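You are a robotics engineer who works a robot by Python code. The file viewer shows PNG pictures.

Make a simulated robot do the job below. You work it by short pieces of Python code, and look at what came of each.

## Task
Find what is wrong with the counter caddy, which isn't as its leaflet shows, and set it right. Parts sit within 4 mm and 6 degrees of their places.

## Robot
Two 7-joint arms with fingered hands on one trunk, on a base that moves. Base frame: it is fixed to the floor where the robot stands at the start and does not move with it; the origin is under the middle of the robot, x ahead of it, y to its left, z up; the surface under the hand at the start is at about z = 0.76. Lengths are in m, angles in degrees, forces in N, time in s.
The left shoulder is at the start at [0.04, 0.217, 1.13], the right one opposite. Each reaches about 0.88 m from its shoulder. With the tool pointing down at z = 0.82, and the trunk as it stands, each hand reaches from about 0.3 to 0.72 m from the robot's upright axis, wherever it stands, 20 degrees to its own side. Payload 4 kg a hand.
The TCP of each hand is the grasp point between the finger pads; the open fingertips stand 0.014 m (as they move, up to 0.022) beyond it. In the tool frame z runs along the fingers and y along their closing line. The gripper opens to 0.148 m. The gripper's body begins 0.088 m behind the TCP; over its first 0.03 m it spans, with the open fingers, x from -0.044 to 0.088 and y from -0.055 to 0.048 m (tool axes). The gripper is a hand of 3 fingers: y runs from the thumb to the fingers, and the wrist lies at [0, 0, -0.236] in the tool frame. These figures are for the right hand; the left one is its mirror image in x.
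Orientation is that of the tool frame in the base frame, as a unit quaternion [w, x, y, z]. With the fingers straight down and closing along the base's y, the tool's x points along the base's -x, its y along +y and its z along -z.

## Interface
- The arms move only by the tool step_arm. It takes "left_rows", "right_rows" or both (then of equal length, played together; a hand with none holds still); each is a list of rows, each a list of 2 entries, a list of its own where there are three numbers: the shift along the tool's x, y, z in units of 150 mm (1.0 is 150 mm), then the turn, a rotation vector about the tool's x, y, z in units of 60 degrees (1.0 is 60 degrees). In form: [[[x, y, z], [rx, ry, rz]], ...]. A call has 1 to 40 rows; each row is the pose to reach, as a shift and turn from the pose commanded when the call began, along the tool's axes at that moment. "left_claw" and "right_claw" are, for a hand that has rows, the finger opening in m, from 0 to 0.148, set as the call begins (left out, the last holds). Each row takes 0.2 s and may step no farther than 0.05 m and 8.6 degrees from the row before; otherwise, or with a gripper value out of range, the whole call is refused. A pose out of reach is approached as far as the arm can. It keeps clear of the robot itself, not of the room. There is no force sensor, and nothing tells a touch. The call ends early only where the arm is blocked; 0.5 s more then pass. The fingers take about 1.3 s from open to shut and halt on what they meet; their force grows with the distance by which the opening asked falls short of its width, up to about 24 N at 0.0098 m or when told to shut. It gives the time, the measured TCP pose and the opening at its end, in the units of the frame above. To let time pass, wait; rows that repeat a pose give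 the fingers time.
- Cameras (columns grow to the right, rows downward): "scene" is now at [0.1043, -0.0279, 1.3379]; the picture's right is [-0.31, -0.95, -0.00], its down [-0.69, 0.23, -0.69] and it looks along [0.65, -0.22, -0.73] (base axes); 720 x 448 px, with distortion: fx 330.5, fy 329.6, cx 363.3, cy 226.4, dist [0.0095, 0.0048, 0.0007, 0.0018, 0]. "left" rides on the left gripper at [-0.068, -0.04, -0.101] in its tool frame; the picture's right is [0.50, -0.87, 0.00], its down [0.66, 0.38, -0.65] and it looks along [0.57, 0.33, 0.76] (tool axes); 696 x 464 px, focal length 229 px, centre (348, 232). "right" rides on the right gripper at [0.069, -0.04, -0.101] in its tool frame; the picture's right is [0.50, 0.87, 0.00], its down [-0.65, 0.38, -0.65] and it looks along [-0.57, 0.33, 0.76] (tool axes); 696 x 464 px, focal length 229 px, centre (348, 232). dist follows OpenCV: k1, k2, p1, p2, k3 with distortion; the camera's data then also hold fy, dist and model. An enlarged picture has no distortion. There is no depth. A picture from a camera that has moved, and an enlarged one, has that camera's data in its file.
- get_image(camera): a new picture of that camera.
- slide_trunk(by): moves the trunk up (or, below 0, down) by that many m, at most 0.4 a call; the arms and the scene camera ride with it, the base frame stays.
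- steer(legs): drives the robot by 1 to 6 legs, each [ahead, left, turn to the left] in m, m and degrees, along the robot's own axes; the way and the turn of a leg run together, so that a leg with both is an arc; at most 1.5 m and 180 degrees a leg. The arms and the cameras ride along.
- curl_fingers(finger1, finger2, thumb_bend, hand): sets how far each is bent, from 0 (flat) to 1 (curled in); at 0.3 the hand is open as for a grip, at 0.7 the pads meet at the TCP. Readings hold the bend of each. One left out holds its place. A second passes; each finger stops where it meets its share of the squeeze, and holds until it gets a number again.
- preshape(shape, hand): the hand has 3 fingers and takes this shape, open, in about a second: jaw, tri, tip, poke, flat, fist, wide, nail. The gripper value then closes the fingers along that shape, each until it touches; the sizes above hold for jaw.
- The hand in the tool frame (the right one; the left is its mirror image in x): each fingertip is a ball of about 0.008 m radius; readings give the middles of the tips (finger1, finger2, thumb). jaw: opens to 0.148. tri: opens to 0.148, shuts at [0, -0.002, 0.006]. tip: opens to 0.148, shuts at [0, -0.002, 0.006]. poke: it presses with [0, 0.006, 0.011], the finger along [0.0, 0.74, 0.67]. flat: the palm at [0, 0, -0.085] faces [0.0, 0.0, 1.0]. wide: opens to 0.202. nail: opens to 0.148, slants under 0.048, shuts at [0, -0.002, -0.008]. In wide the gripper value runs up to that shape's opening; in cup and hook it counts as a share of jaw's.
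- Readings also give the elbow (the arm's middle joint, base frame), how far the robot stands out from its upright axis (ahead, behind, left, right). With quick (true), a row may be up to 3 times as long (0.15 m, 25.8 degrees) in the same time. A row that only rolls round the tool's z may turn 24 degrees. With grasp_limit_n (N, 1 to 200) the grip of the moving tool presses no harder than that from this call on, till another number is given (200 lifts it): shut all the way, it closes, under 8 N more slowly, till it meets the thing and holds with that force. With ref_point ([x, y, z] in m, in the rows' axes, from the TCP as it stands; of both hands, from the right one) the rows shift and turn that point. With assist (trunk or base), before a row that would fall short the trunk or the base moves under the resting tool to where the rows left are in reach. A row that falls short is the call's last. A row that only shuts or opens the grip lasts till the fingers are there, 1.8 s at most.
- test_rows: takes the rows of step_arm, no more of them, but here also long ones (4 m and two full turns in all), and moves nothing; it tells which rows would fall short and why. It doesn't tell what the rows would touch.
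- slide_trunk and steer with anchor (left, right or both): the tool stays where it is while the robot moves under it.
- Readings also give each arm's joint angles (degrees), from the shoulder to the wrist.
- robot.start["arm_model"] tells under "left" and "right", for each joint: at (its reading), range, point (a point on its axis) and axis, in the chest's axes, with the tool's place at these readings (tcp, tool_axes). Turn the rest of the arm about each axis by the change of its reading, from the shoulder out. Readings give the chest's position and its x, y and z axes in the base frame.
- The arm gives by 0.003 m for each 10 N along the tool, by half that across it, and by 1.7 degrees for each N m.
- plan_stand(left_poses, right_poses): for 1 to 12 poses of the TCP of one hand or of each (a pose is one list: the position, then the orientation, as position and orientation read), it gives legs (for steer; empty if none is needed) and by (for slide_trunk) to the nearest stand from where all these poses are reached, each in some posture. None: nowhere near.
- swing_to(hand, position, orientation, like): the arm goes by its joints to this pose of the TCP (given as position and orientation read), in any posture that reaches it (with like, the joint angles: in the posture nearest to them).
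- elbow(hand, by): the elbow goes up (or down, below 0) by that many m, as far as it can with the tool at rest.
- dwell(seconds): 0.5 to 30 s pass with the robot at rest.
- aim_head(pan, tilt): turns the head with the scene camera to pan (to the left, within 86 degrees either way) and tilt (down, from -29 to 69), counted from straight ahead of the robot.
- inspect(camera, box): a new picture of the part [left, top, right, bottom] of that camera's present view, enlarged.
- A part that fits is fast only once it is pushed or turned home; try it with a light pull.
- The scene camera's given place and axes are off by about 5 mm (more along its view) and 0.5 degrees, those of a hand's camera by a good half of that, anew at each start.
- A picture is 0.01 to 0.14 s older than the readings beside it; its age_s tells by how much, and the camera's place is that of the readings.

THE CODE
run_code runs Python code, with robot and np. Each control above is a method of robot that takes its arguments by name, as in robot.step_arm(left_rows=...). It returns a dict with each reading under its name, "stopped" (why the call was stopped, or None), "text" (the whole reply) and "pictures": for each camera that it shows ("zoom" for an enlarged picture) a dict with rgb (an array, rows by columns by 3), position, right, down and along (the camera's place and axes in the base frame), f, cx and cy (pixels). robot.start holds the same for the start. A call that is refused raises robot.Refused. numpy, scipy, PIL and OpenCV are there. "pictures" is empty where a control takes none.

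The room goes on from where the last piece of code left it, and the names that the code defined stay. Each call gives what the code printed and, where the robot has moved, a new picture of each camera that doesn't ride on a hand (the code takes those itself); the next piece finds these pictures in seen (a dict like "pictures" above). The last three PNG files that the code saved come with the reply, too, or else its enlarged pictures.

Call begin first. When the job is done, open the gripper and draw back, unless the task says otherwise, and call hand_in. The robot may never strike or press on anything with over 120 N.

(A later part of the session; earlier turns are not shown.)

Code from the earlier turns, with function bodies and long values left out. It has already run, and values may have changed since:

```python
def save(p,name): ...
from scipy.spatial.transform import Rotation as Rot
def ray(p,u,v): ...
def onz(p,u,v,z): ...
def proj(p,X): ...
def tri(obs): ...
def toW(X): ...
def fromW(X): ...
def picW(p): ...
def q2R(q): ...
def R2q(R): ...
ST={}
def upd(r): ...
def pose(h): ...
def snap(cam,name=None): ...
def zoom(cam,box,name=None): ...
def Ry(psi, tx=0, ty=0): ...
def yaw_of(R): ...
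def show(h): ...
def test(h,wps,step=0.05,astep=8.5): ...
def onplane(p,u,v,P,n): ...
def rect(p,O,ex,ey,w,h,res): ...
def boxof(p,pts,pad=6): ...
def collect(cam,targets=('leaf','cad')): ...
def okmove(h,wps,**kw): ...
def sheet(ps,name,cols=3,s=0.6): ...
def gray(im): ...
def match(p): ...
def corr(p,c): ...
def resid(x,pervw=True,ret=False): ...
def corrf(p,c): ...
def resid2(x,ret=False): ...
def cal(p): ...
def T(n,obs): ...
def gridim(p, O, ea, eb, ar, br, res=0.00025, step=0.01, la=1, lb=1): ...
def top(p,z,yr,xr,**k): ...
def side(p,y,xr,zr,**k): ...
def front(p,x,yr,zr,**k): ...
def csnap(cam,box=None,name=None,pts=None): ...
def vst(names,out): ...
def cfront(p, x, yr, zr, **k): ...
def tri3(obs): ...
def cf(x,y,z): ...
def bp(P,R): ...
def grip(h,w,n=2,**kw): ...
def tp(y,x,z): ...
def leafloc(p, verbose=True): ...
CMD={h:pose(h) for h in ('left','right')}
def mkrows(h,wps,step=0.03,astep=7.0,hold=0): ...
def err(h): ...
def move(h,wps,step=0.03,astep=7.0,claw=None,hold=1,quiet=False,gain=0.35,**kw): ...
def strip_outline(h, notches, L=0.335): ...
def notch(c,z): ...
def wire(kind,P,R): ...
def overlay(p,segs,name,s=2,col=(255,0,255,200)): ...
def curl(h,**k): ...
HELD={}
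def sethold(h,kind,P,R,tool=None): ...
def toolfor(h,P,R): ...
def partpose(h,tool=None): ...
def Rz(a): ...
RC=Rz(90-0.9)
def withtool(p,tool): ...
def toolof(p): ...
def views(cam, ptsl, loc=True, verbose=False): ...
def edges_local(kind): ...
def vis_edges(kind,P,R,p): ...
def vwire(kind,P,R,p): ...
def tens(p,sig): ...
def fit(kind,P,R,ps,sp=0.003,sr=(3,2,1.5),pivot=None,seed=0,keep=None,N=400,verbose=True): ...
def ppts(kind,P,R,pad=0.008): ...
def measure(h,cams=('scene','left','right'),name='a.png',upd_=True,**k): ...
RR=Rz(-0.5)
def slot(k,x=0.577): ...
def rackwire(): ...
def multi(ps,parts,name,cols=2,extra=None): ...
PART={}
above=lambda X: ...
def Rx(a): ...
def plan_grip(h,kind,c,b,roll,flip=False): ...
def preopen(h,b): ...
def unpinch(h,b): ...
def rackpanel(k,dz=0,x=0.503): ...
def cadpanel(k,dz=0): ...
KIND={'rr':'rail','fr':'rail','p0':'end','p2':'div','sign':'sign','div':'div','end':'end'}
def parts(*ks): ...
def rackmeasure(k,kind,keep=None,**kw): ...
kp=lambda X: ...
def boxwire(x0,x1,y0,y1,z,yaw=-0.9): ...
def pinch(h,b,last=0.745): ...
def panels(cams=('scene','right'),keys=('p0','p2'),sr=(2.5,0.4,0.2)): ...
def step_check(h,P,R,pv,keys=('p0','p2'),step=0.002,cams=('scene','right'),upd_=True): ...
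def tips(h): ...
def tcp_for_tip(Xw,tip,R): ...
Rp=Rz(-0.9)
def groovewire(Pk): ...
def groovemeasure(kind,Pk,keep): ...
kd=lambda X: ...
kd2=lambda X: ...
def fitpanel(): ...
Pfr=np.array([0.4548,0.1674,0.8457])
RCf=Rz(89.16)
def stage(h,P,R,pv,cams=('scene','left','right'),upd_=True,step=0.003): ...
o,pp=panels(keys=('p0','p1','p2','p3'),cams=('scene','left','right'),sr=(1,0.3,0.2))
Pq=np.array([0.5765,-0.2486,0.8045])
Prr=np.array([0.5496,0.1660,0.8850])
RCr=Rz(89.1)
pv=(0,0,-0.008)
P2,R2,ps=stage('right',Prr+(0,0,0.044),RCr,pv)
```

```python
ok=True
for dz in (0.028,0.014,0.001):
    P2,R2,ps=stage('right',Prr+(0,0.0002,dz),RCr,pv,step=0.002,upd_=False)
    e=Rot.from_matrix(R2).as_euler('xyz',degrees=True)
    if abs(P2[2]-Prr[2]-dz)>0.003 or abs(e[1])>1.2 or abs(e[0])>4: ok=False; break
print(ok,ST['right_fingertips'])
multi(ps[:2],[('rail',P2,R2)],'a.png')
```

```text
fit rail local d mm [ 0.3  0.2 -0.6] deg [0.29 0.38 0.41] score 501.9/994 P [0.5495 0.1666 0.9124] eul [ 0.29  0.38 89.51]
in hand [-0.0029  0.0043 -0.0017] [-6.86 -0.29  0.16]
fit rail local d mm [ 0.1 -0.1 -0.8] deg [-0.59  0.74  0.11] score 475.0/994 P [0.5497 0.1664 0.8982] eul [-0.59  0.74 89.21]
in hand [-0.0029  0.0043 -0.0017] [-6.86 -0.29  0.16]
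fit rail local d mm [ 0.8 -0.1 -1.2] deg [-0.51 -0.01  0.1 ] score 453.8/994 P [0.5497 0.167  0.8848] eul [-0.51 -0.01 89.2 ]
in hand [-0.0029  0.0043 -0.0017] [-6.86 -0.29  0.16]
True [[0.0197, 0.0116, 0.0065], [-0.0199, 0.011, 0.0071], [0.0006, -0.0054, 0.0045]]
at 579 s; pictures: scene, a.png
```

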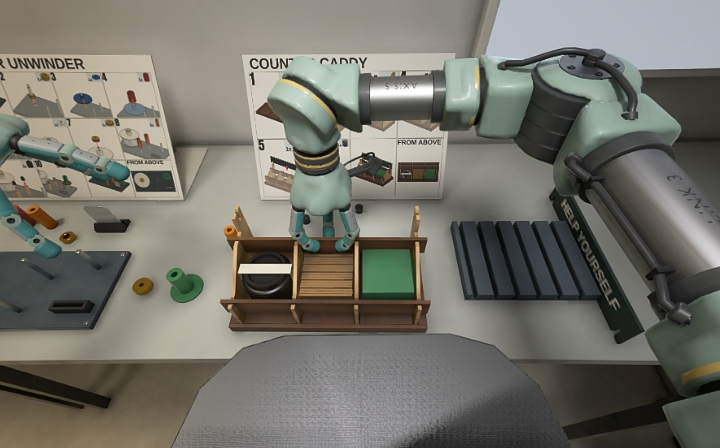

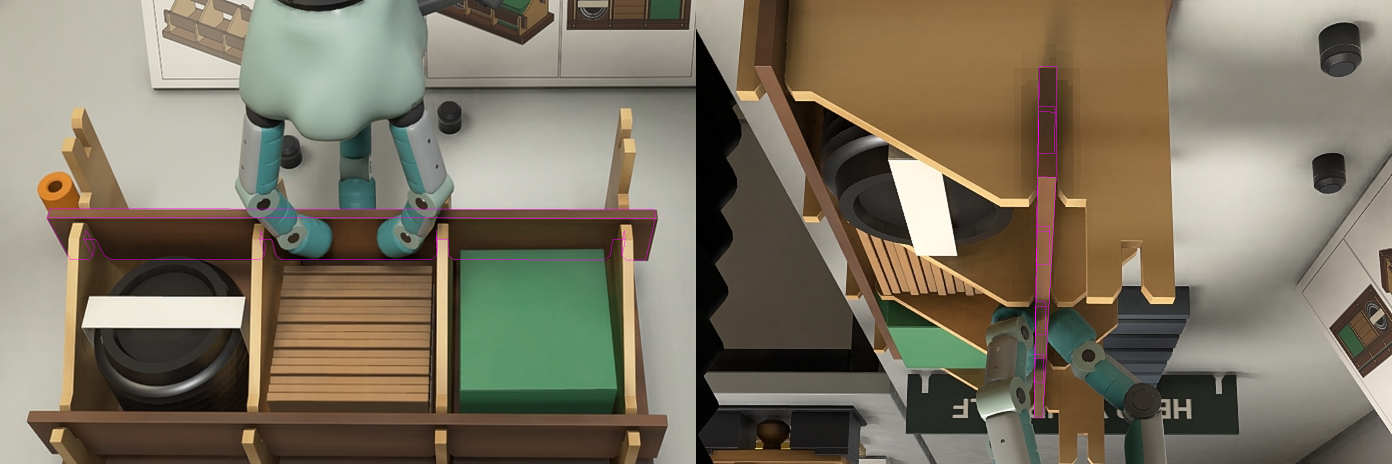

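```python
curl('right',finger1=0.595,finger2=0.595,thumb_bend=0.675); curl('right',thumb_bend=0.65)
P,R=CMD['right']; move('right',(P+(0,0,0.04),R),step=0.006,quiet=True)
move('right',[((0.55,0.16,1.0),Ry(89)),((0.53,-0.12,1.0),Ry(55,20,0))],step=0.03,quiet=True)
ps=[views(c,[ppts('rail',Prr,RCr)])[0] for c in ('scene','left','right')]
PART['rr']=fit('rail',Prr,RCr,ps,sp=0.001,sr=(1,0.3,0.2),pivot=(0,0,-0.02))
o,pp=panels(keys=('p0','p3'),cams=('scene','left','right'),sr=(1,0.3,0.2))
for k in o: PART[k]=o[k]; print(k,'sign notch',o[k][0]+o[k][1]@(0.1347,0,0.0146))
Ps=np.array([0.5767,-0.3240,0.8255])
plan_grip('right','sign',(0,-0.014),0.615,-6)
move('right',toolfor('right',Ps+(0,0,0.13),RR),step=0.03,grasp_limit_n=15,quiet=True)
curl('right',finger1=0.56,finger2=0.56,thumb_bend=0.63)
upd(robot.aim_head(pan=-20,tilt=52))
move('right',toolfor('right',Ps+(0,0,0.05),RR),step=0.015)
move('right',toolfor('right',Ps+(0,0,0.035),RR),step=0.01)
ps=views('scene',[ppts('sign',Ps,RR)])+views('right',[None])
PART['sign']=fit('sign',Ps,RR,ps,keep=kp,sp=0.0015,sr=(2,0.3,0.3),pivot=(0,0,-0.05))
multi(ps,parts('sign'),'a.png')
```

```text
right w 0.022 [[0.0246, 0.0142, 0.0057], [-0.0246, 0.0141, 0.006], [0.0006, -0.0128, 0.0061]] [0.59, 0.59, 0.66]
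right w 0.0246 [[0.0246, 0.0142, 0.0057], [-0.0246, 0.0141, 0.006], [0.0002, -0.0172, 0.006]] [0.59, 0.59, 0.65]
fit rail local d mm [ 0.5 -0.2 -0.8] deg [-0.57 -0.16  0.08] score 444.4/1108 P [0.5496 0.1665 0.8842] eul [-0.57 -0.16 89.18]
fit end local d mm [-0.1 -0.1  0.3] deg [-0.22  0.25 -0.04] score 426.6/1055 P [0.4403 0.0171 0.886 ] eul [-0.11  0.48 -0.73]
fit end local d mm [0.1 0.4 0.1] deg [ 0.31 -0.01  0.06] score 424.6/1055 P [0.4448 0.3182 0.8851] eul [ 0.54  0.03 -1.04]
p0 sign notch [0.5751 0.0154 0.8995]
p3 sign notch [0.5795 0.3156 0.8996]
right w 0.0329 [[0.0294, 0.0179, 0.0069], [-0.0297, 0.0168, 0.0059], [-0.0001, -0.0208, 0.0065]] [0.56, 0.56, 0.63]
right at [ 0.5767 -0.3287  0.8669] err mm [ 0.   0.4 -0.1] deg [0.18 0.07 0.15] w 0.0329 J2,7 70.3 84.3
right at [ 0.5759 -0.3285  0.852 ] err mm [-0.7  0.6  0. ] deg [0.18 0.07 0.15] w 0.0329 J2,7 70.0 85.4
fit sign local d mm [0.4 1.1 0.1] deg [1.58 0.02 0.01] score 149.9/266 P [ 0.5771 -0.3242  0.8256] eul [ 1.58  0.02 -0.49]
at 593 s; pictures: scene, a.png
```

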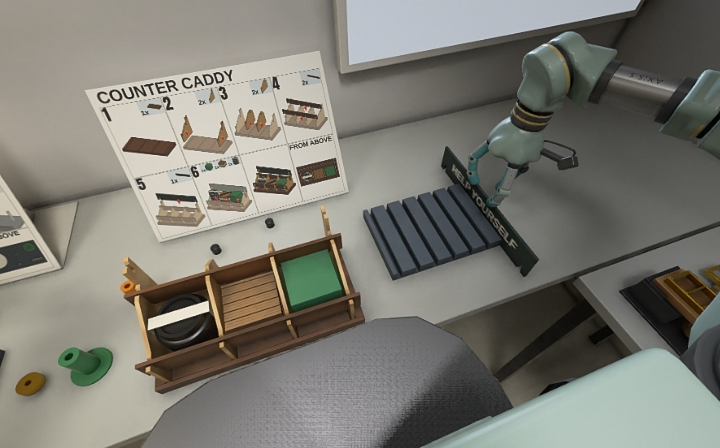

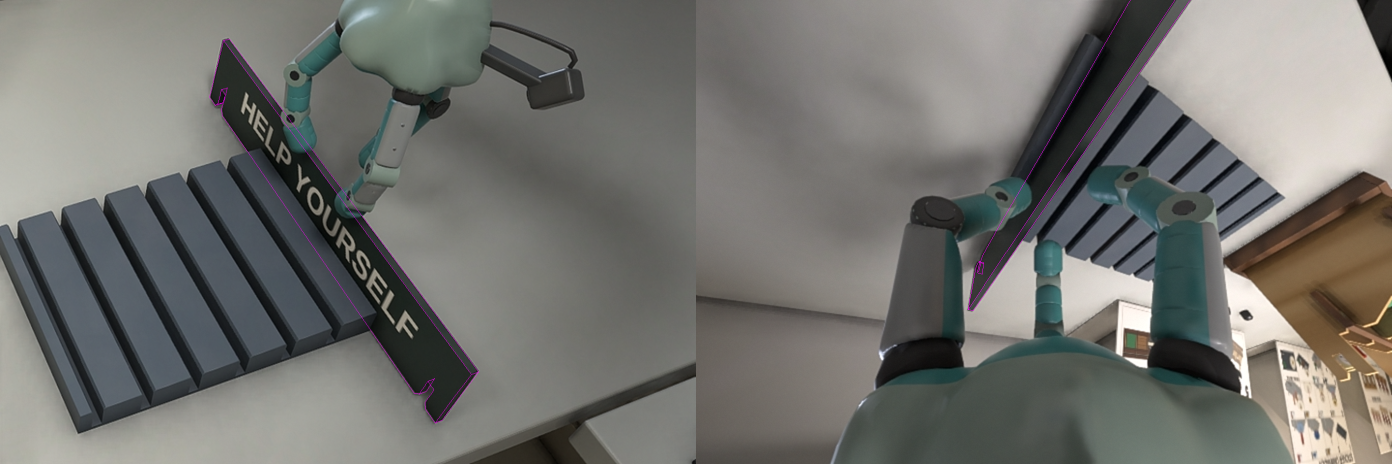

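```python
Ps=np.array([0.5770,-0.3238,0.8255])
move('right',toolfor('right',Ps,RR),step=0.005,gain=0.15)
pinch('right',0.615,0.755)
move('right',toolfor('right',Ps+(0,0,0.008),RR),step=0.002,gain=0.0)
move('right',toolfor('right',Ps+(0,0,0.035),RR),step=0.004,gain=0.2)
pv=(0,0,-0.014)
P2,R2,ps=rackmeasure(7,'sign',sp=0.0015,sr=(4,1,0.5),pivot=pv); sethold('right','sign',P2,R2); print(HELD['right'][1],ST['right_fingertips'])
multi([ps[1],ps[3]],[('sign',P2,R2)],'a.png')
```

```text
right at [ 0.5776 -0.3283  0.8173] err mm [0.6 0.7 0.3] deg [0.18 0.07 0.15] w 0.0329 J2,7 69.0 86.8
right w 0.0151 [[0.0243, 0.0148, 0.0062], [-0.0207, 0.0127, 0.0081], [-0.0004, -0.0038, 0.0046]] [0.59, 0.6, 0.7]
right at [ 0.5775 -0.3304  0.8227] err mm [ 0.5 -1.4 -2.3] deg [0.18 0.07 0.15] w 0.0147 J2,7 69.2 86.4
right at [ 0.5786 -0.3279  0.852 ] err mm [1.7 1.  0. ] deg [0.18 0.07 0.15] w 0.0147 J2,7 69.7 85.1
fit sign local d mm [ 0.1  0.3 -0.5] deg [ 2.08 -0.69 -0.45] score 343.8/677 P [ 0.5773 -0.3238  0.86  ] eul [ 2.12 -0.66 -0.94]
[ 0.      0.0057 -0.0074] [[0.0243, 0.0116, 0.0073], [-0.0223, 0.0119, 0.0068], [-0.0002, -0.0049, 0.005]]
at 604 s; pictures: scene, a.png
```

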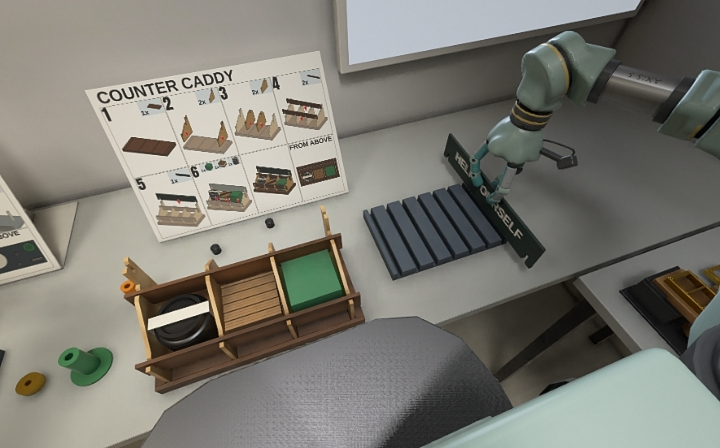

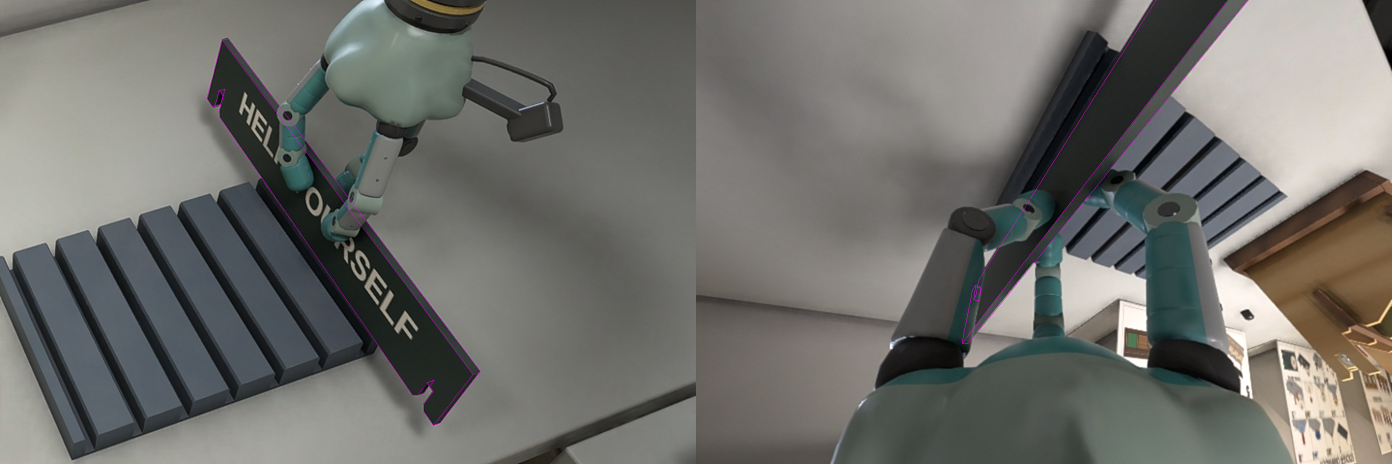

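```python
Psign=np.array([0.5773,0.1656,0.9396]); RCs=Rz(89.15)
move('right',toolfor('right',slot(7)+(0,0,1.01),RR),step=0.015,quiet=True)
okmove('right',[toolfor('right',np.array([0.58,-0.05,1.03]),Rz(60)),toolfor('right',Psign+(0,0,0.085),RCs)],step=0.018,astep=4)
upd(robot.aim_head(pan=0,tilt=52))
move('right',toolfor('right',Psign+(0,0,0.07),RCs),step=0.01)
P2,R2,ps=measure('right',pivot=pv,sp=0.002,sr=(2,1,0.6),name=None)
P2,R2,ps=stage('right',Psign+(0,0,0.054),RCs,pv)
P2,R2,ps=stage('right',Psign+(0,0,0.044),RCs,pv)
multi(ps[:2],[('sign',P2,R2)]+parts('p0','p3'),'a.png')
```

```text
right at [0.5829 0.1651 1.0162] err mm [ 0.4 -0.4 -0.6] deg [ 0.14 -0.4  -0.11] w 0.0148 J2,7 2.2 41.0
right at [0.5832 0.1652 1.0002] err mm [ 0.7 -0.3 -1.6] deg [ 0.11 -0.24 -0.11] w 0.0148 J2,7 2.4 42.2
fit sign local d mm [ 2.6 -0.9  0.4] deg [-0.18 -0.3  -0.55] score 314.5/653 P [0.5784 0.168  1.0094] eul [-0.26 -0.34 88.56]
in hand [-0.0024  0.0049 -0.0079] [-4.09 -1.02 -0.96]
fit sign local d mm [ 1.1 -1.3 -1. ] deg [ 0.19  0.34 -0.05] score 305.6/661 P [0.5787 0.1668 0.9926] eul [ 0.19  0.34 89.1 ]
in hand [-0.0036  0.0035 -0.007 ] [-3.9  -0.69 -1.02]
fit sign local d mm [-1.5 -0.  -0. ] deg [-0.12 -0.14 -0.1 ] score 310.2/661 P [0.5773 0.1641 0.9836] eul [-0.12 -0.14 89.05]
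in hand [-0.0021  0.0035 -0.007 ] [-4.03 -0.84 -1.12]
at 619 s; pictures: scene, a.png
```

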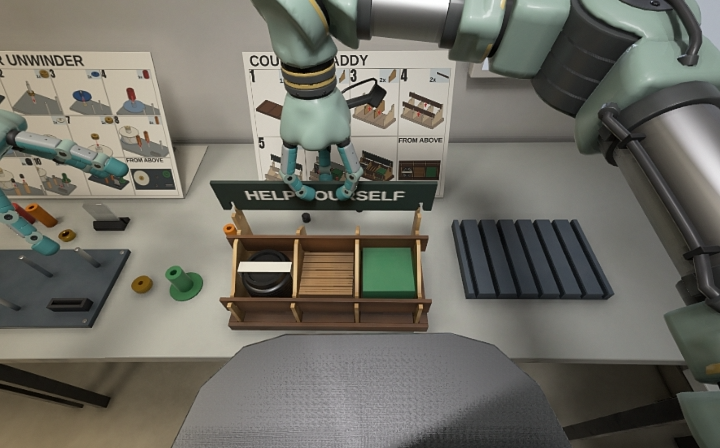

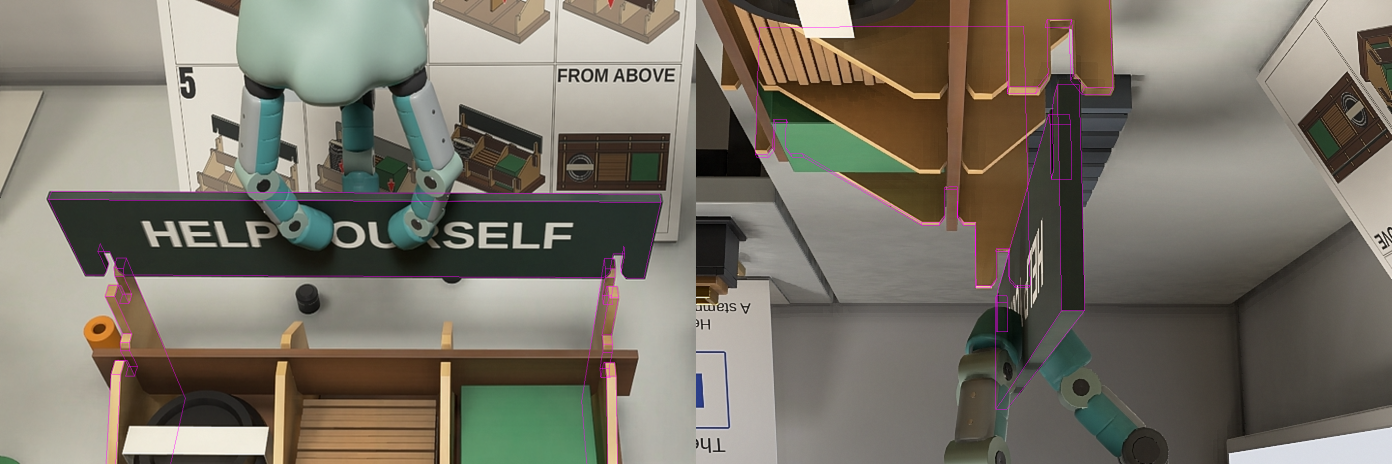

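```python
ok=True
for dz in (0.030,0.014,0.001):
    P2,R2,ps=stage('right',Psign+(0,0,dz),RCs,pv,step=0.002,upd_=False)
    e=Rot.from_matrix(R2).as_euler('xyz',degrees=True)
    if abs(P2[2]-Psign[2]-dz)>0.003 or abs(e[1])>1.2 or abs(e[0])>4: ok=False; break
print(ok,dz,ST['right_fingertips'])
multi(ps[:2],[('sign',P2,R2)],'a.png')
```

```text
fit sign local d mm [0.8 0.6 0.2] deg [-0.2  -0.19 -0.11] score 303.7/661 P [0.5767 0.1664 0.9698] eul [-0.2  -0.19 89.04]
in hand [-0.0021  0.0035 -0.007 ] [-4.03 -0.84 -1.12]
fit sign local d mm [1.2 0.1 0.5] deg [-0.33  0.07 -0.04] score 297.1/661 P [0.5771 0.1668 0.9541] eul [-0.33  0.07 89.11]
in hand [-0.0021  0.0035 -0.007 ] [-4.03 -0.84 -1.12]
fit sign local d mm [ 0.8 -0.   0.9] deg [ 0.03 -0.02 -0.13] score 286.6/661 P [0.5773 0.1664 0.9415] eul [ 0.03 -0.02 89.02]
in hand [-0.0021  0.0035 -0.007 ] [-4.03 -0.84 -1.12]
True 0.001 [[0.0243, 0.0116, 0.0073], [-0.0215, 0.0108, 0.007], [-0.0002, -0.0049, 0.005]]
at 624 s; pictures: scene, a.png
```

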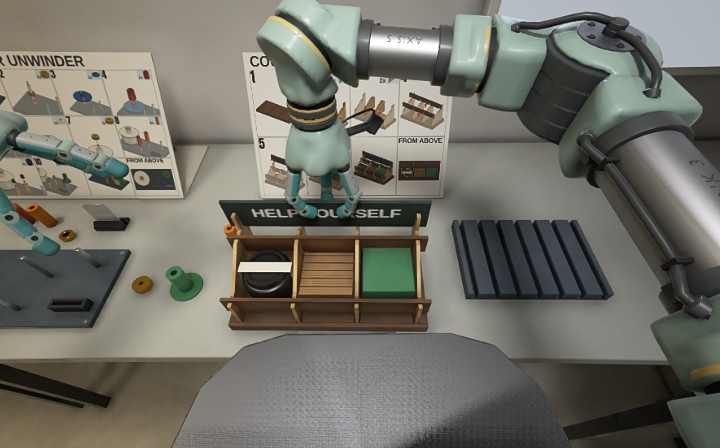

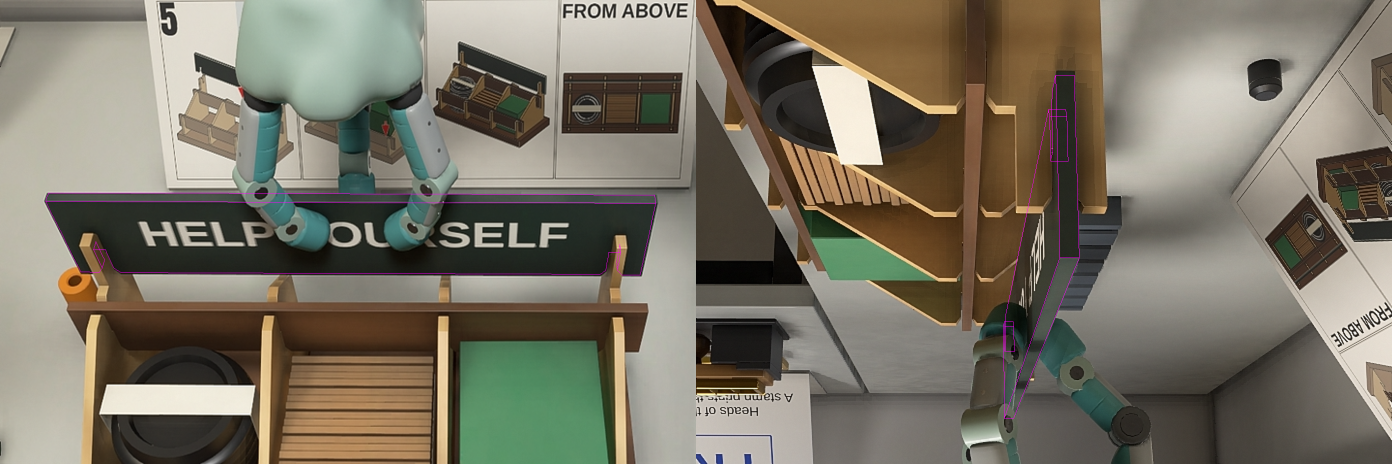

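```python
P,R=CMD['right']; move('right',(P-(0,0,0.0015),R),step=0.001,gain=0,quiet=True)
curl('right',finger1=0.57,finger2=0.57,thumb_bend=0.67); curl('right',thumb_bend=0.63)
P,R=CMD['right']; move('right',(P+(0,0,0.045),R),step=0.006,quiet=True)
move('right',[((0.57,0.16,1.04),Ry(89)),((0.53,-0.16,1.01),Ry(58,25,0))],step=0.03,quiet=True)
grip('right',0.148); upd(robot.dwell(seconds=2))
NOM={'p0':(np.array([0.4398,0.0172,0.8850]),Rp),'p1':(np.array([0.4413,0.1173,0.8850]),Rp),'p2':(np.array([0.4428,0.2174,0.8850]),Rp),'p3':(np.array([0.4444,0.3175,0.8850]),Rp),
 'fr':(np.array([0.4550,0.1672,0.8455]),RC),'rr':(np.array([0.5493,0.1657,0.8850]),RC),'sign':(np.array([0.5768,0.1653,0.9396]),RC)}
ks=list(NOM)
pp=[views(c,[ppts(KIND[k],*NOM[k]) for k in ks]) for c in ('scene','left','right')]
for i,k in enumerate(ks):
    P2,R2=fit(KIND[k],*NOM[k],[q[i] for q in pp],sp=0.001,sr=(1.2,0.3,0.2),keep=above,verbose=False); PART[k]=(P2,R2)
    print(k,'off mm',((P2-NOM[k][0])*1000).round(1),'deg',np.degrees(Rot.from_matrix(NOM[k][1].T@R2).as_rotvec()).round(2))
SF=views('scene',[[(x,y,z) for x in (0.42,0.61) for y in (-0.02,0.36) for z in (0.76,0.95)]])[0]; save(SF,'a.png')
top(SF,0.853,(0.35,-0.01),(0.57,0.42),res=0.0004).save('b.png')
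zoom('scene',[10,45,185,200],'c.png')
```

```text
right w 0.0275 [[0.0301, 0.0171, 0.006], [-0.029, 0.0161, 0.0058], [0.0005, -0.0132, 0.0065]] [0.56, 0.56, 0.67]
right w 0.0325 [[0.0291, 0.0166, 0.0064], [-0.029, 0.0161, 0.0058], [-0.0002, -0.0212, 0.0053]] [0.56, 0.56, 0.63]
right w 0.1472 [[0.0717, 0.0409, 0.0061], [-0.071, 0.0405, 0.0061], [-0.0001, -0.0816, 0.0057]] [0.3, 0.3, 0.3]
p0 off mm [0.4 0.1 0.2] deg [-0.39  0.37  0.07]
p1 off mm [-0.  -0.  -0.6] deg [ 0.6  -0.1   0.27]
p2 off mm [ 0.3  0.5 -0.1] deg [ 0.19  0.04 -0.11]
p3 off mm [ 0.2  0.6 -0.1] deg [ 0.56 -0.03 -0.02]
fr off mm [-0.4  0.4 -0.7] deg [ 0.16 -0.1  -0.19]
rr off mm [ 0.2  0.7 -0.8] deg [-0.93 -0.17  0.08]
sign off mm [0.8 0.7 1.4] deg [ 0.19 -0.16 -0.05]
at 637 s; pictures: scene, a.png, b.png, c.png
```

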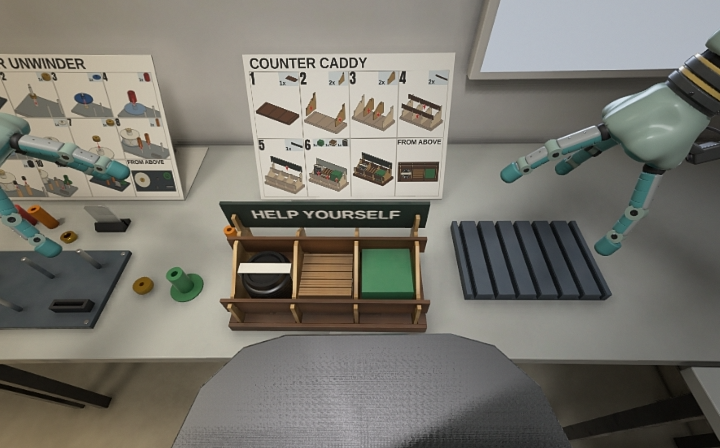

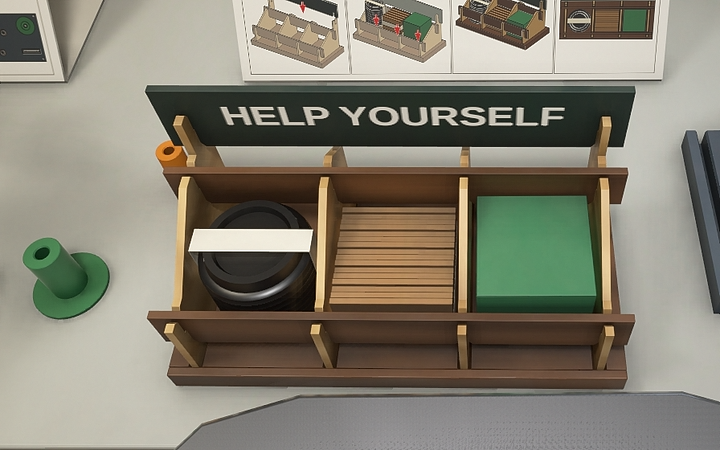

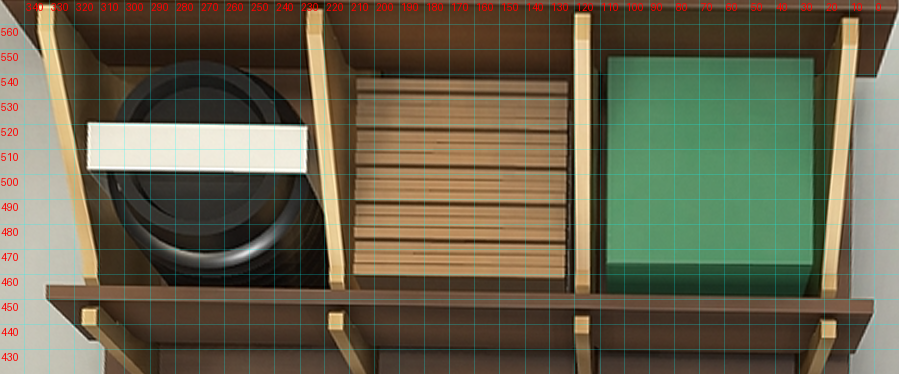

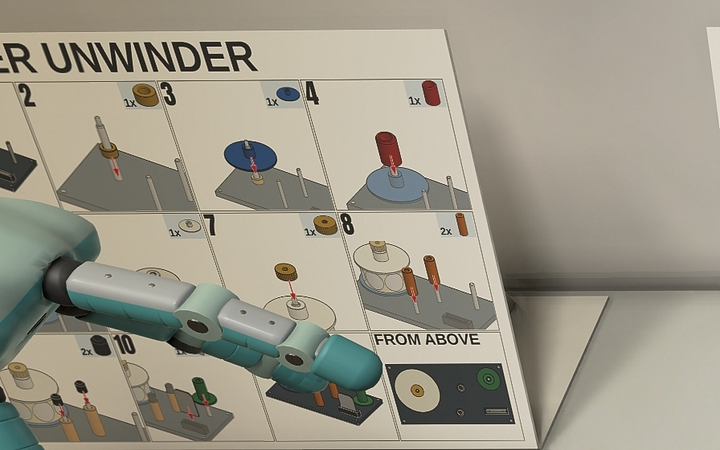

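```python
okmove('left',((0.50,0.56,1.08),Ry(130)))
okmove('right',((0.48,-0.30,1.08),Ry(40)))
upd(robot.dwell(seconds=2))
SF=views('scene',[[(x,y,z) for x in (0.42,0.61) for y in (-0.02,0.36) for z in (0.76,0.95)]])[0]
overlay(SF,sum([vwire(KIND[k],*NOM[k],SF) for k in ('fr','rr','sign')],[]),'a.png',s=1)
print(ST['left_grip_width'],ST['right_grip_width'])
```

```text
left at [0.5009 0.5599 1.0812] err mm [ 0.9 -0.1  1.2] deg [-0.28 -0.17  0.06] w 0.1475 J2,7 75.7 11.8
right at [ 0.4822 -0.2995  1.08  ] err mm [ 2.2  0.5 -0. ] deg [0.26 0.02 0.01] w 0.1473 J2,7 73.5 33.5
0.1475 0.1473
at 643 s; pictures: scene, a.png
```

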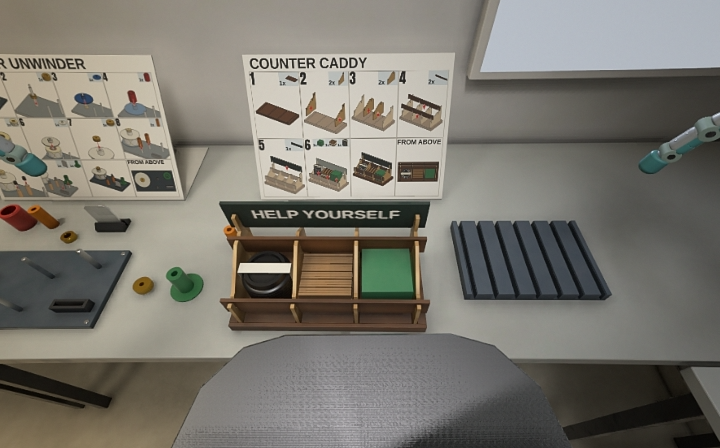

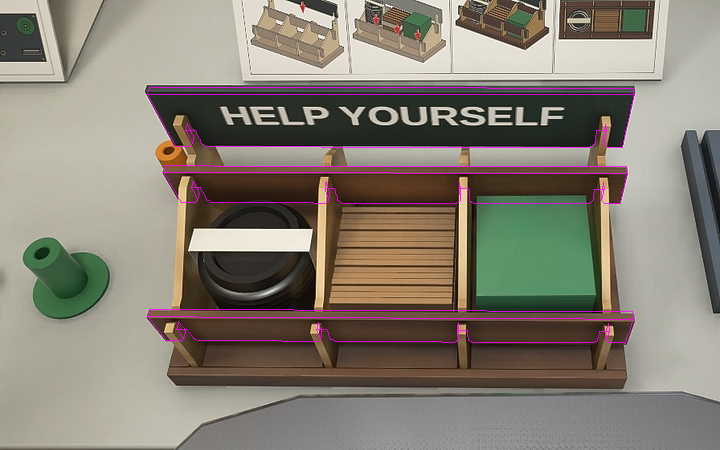

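Request:
hand_in()

```text
Handed in.
```

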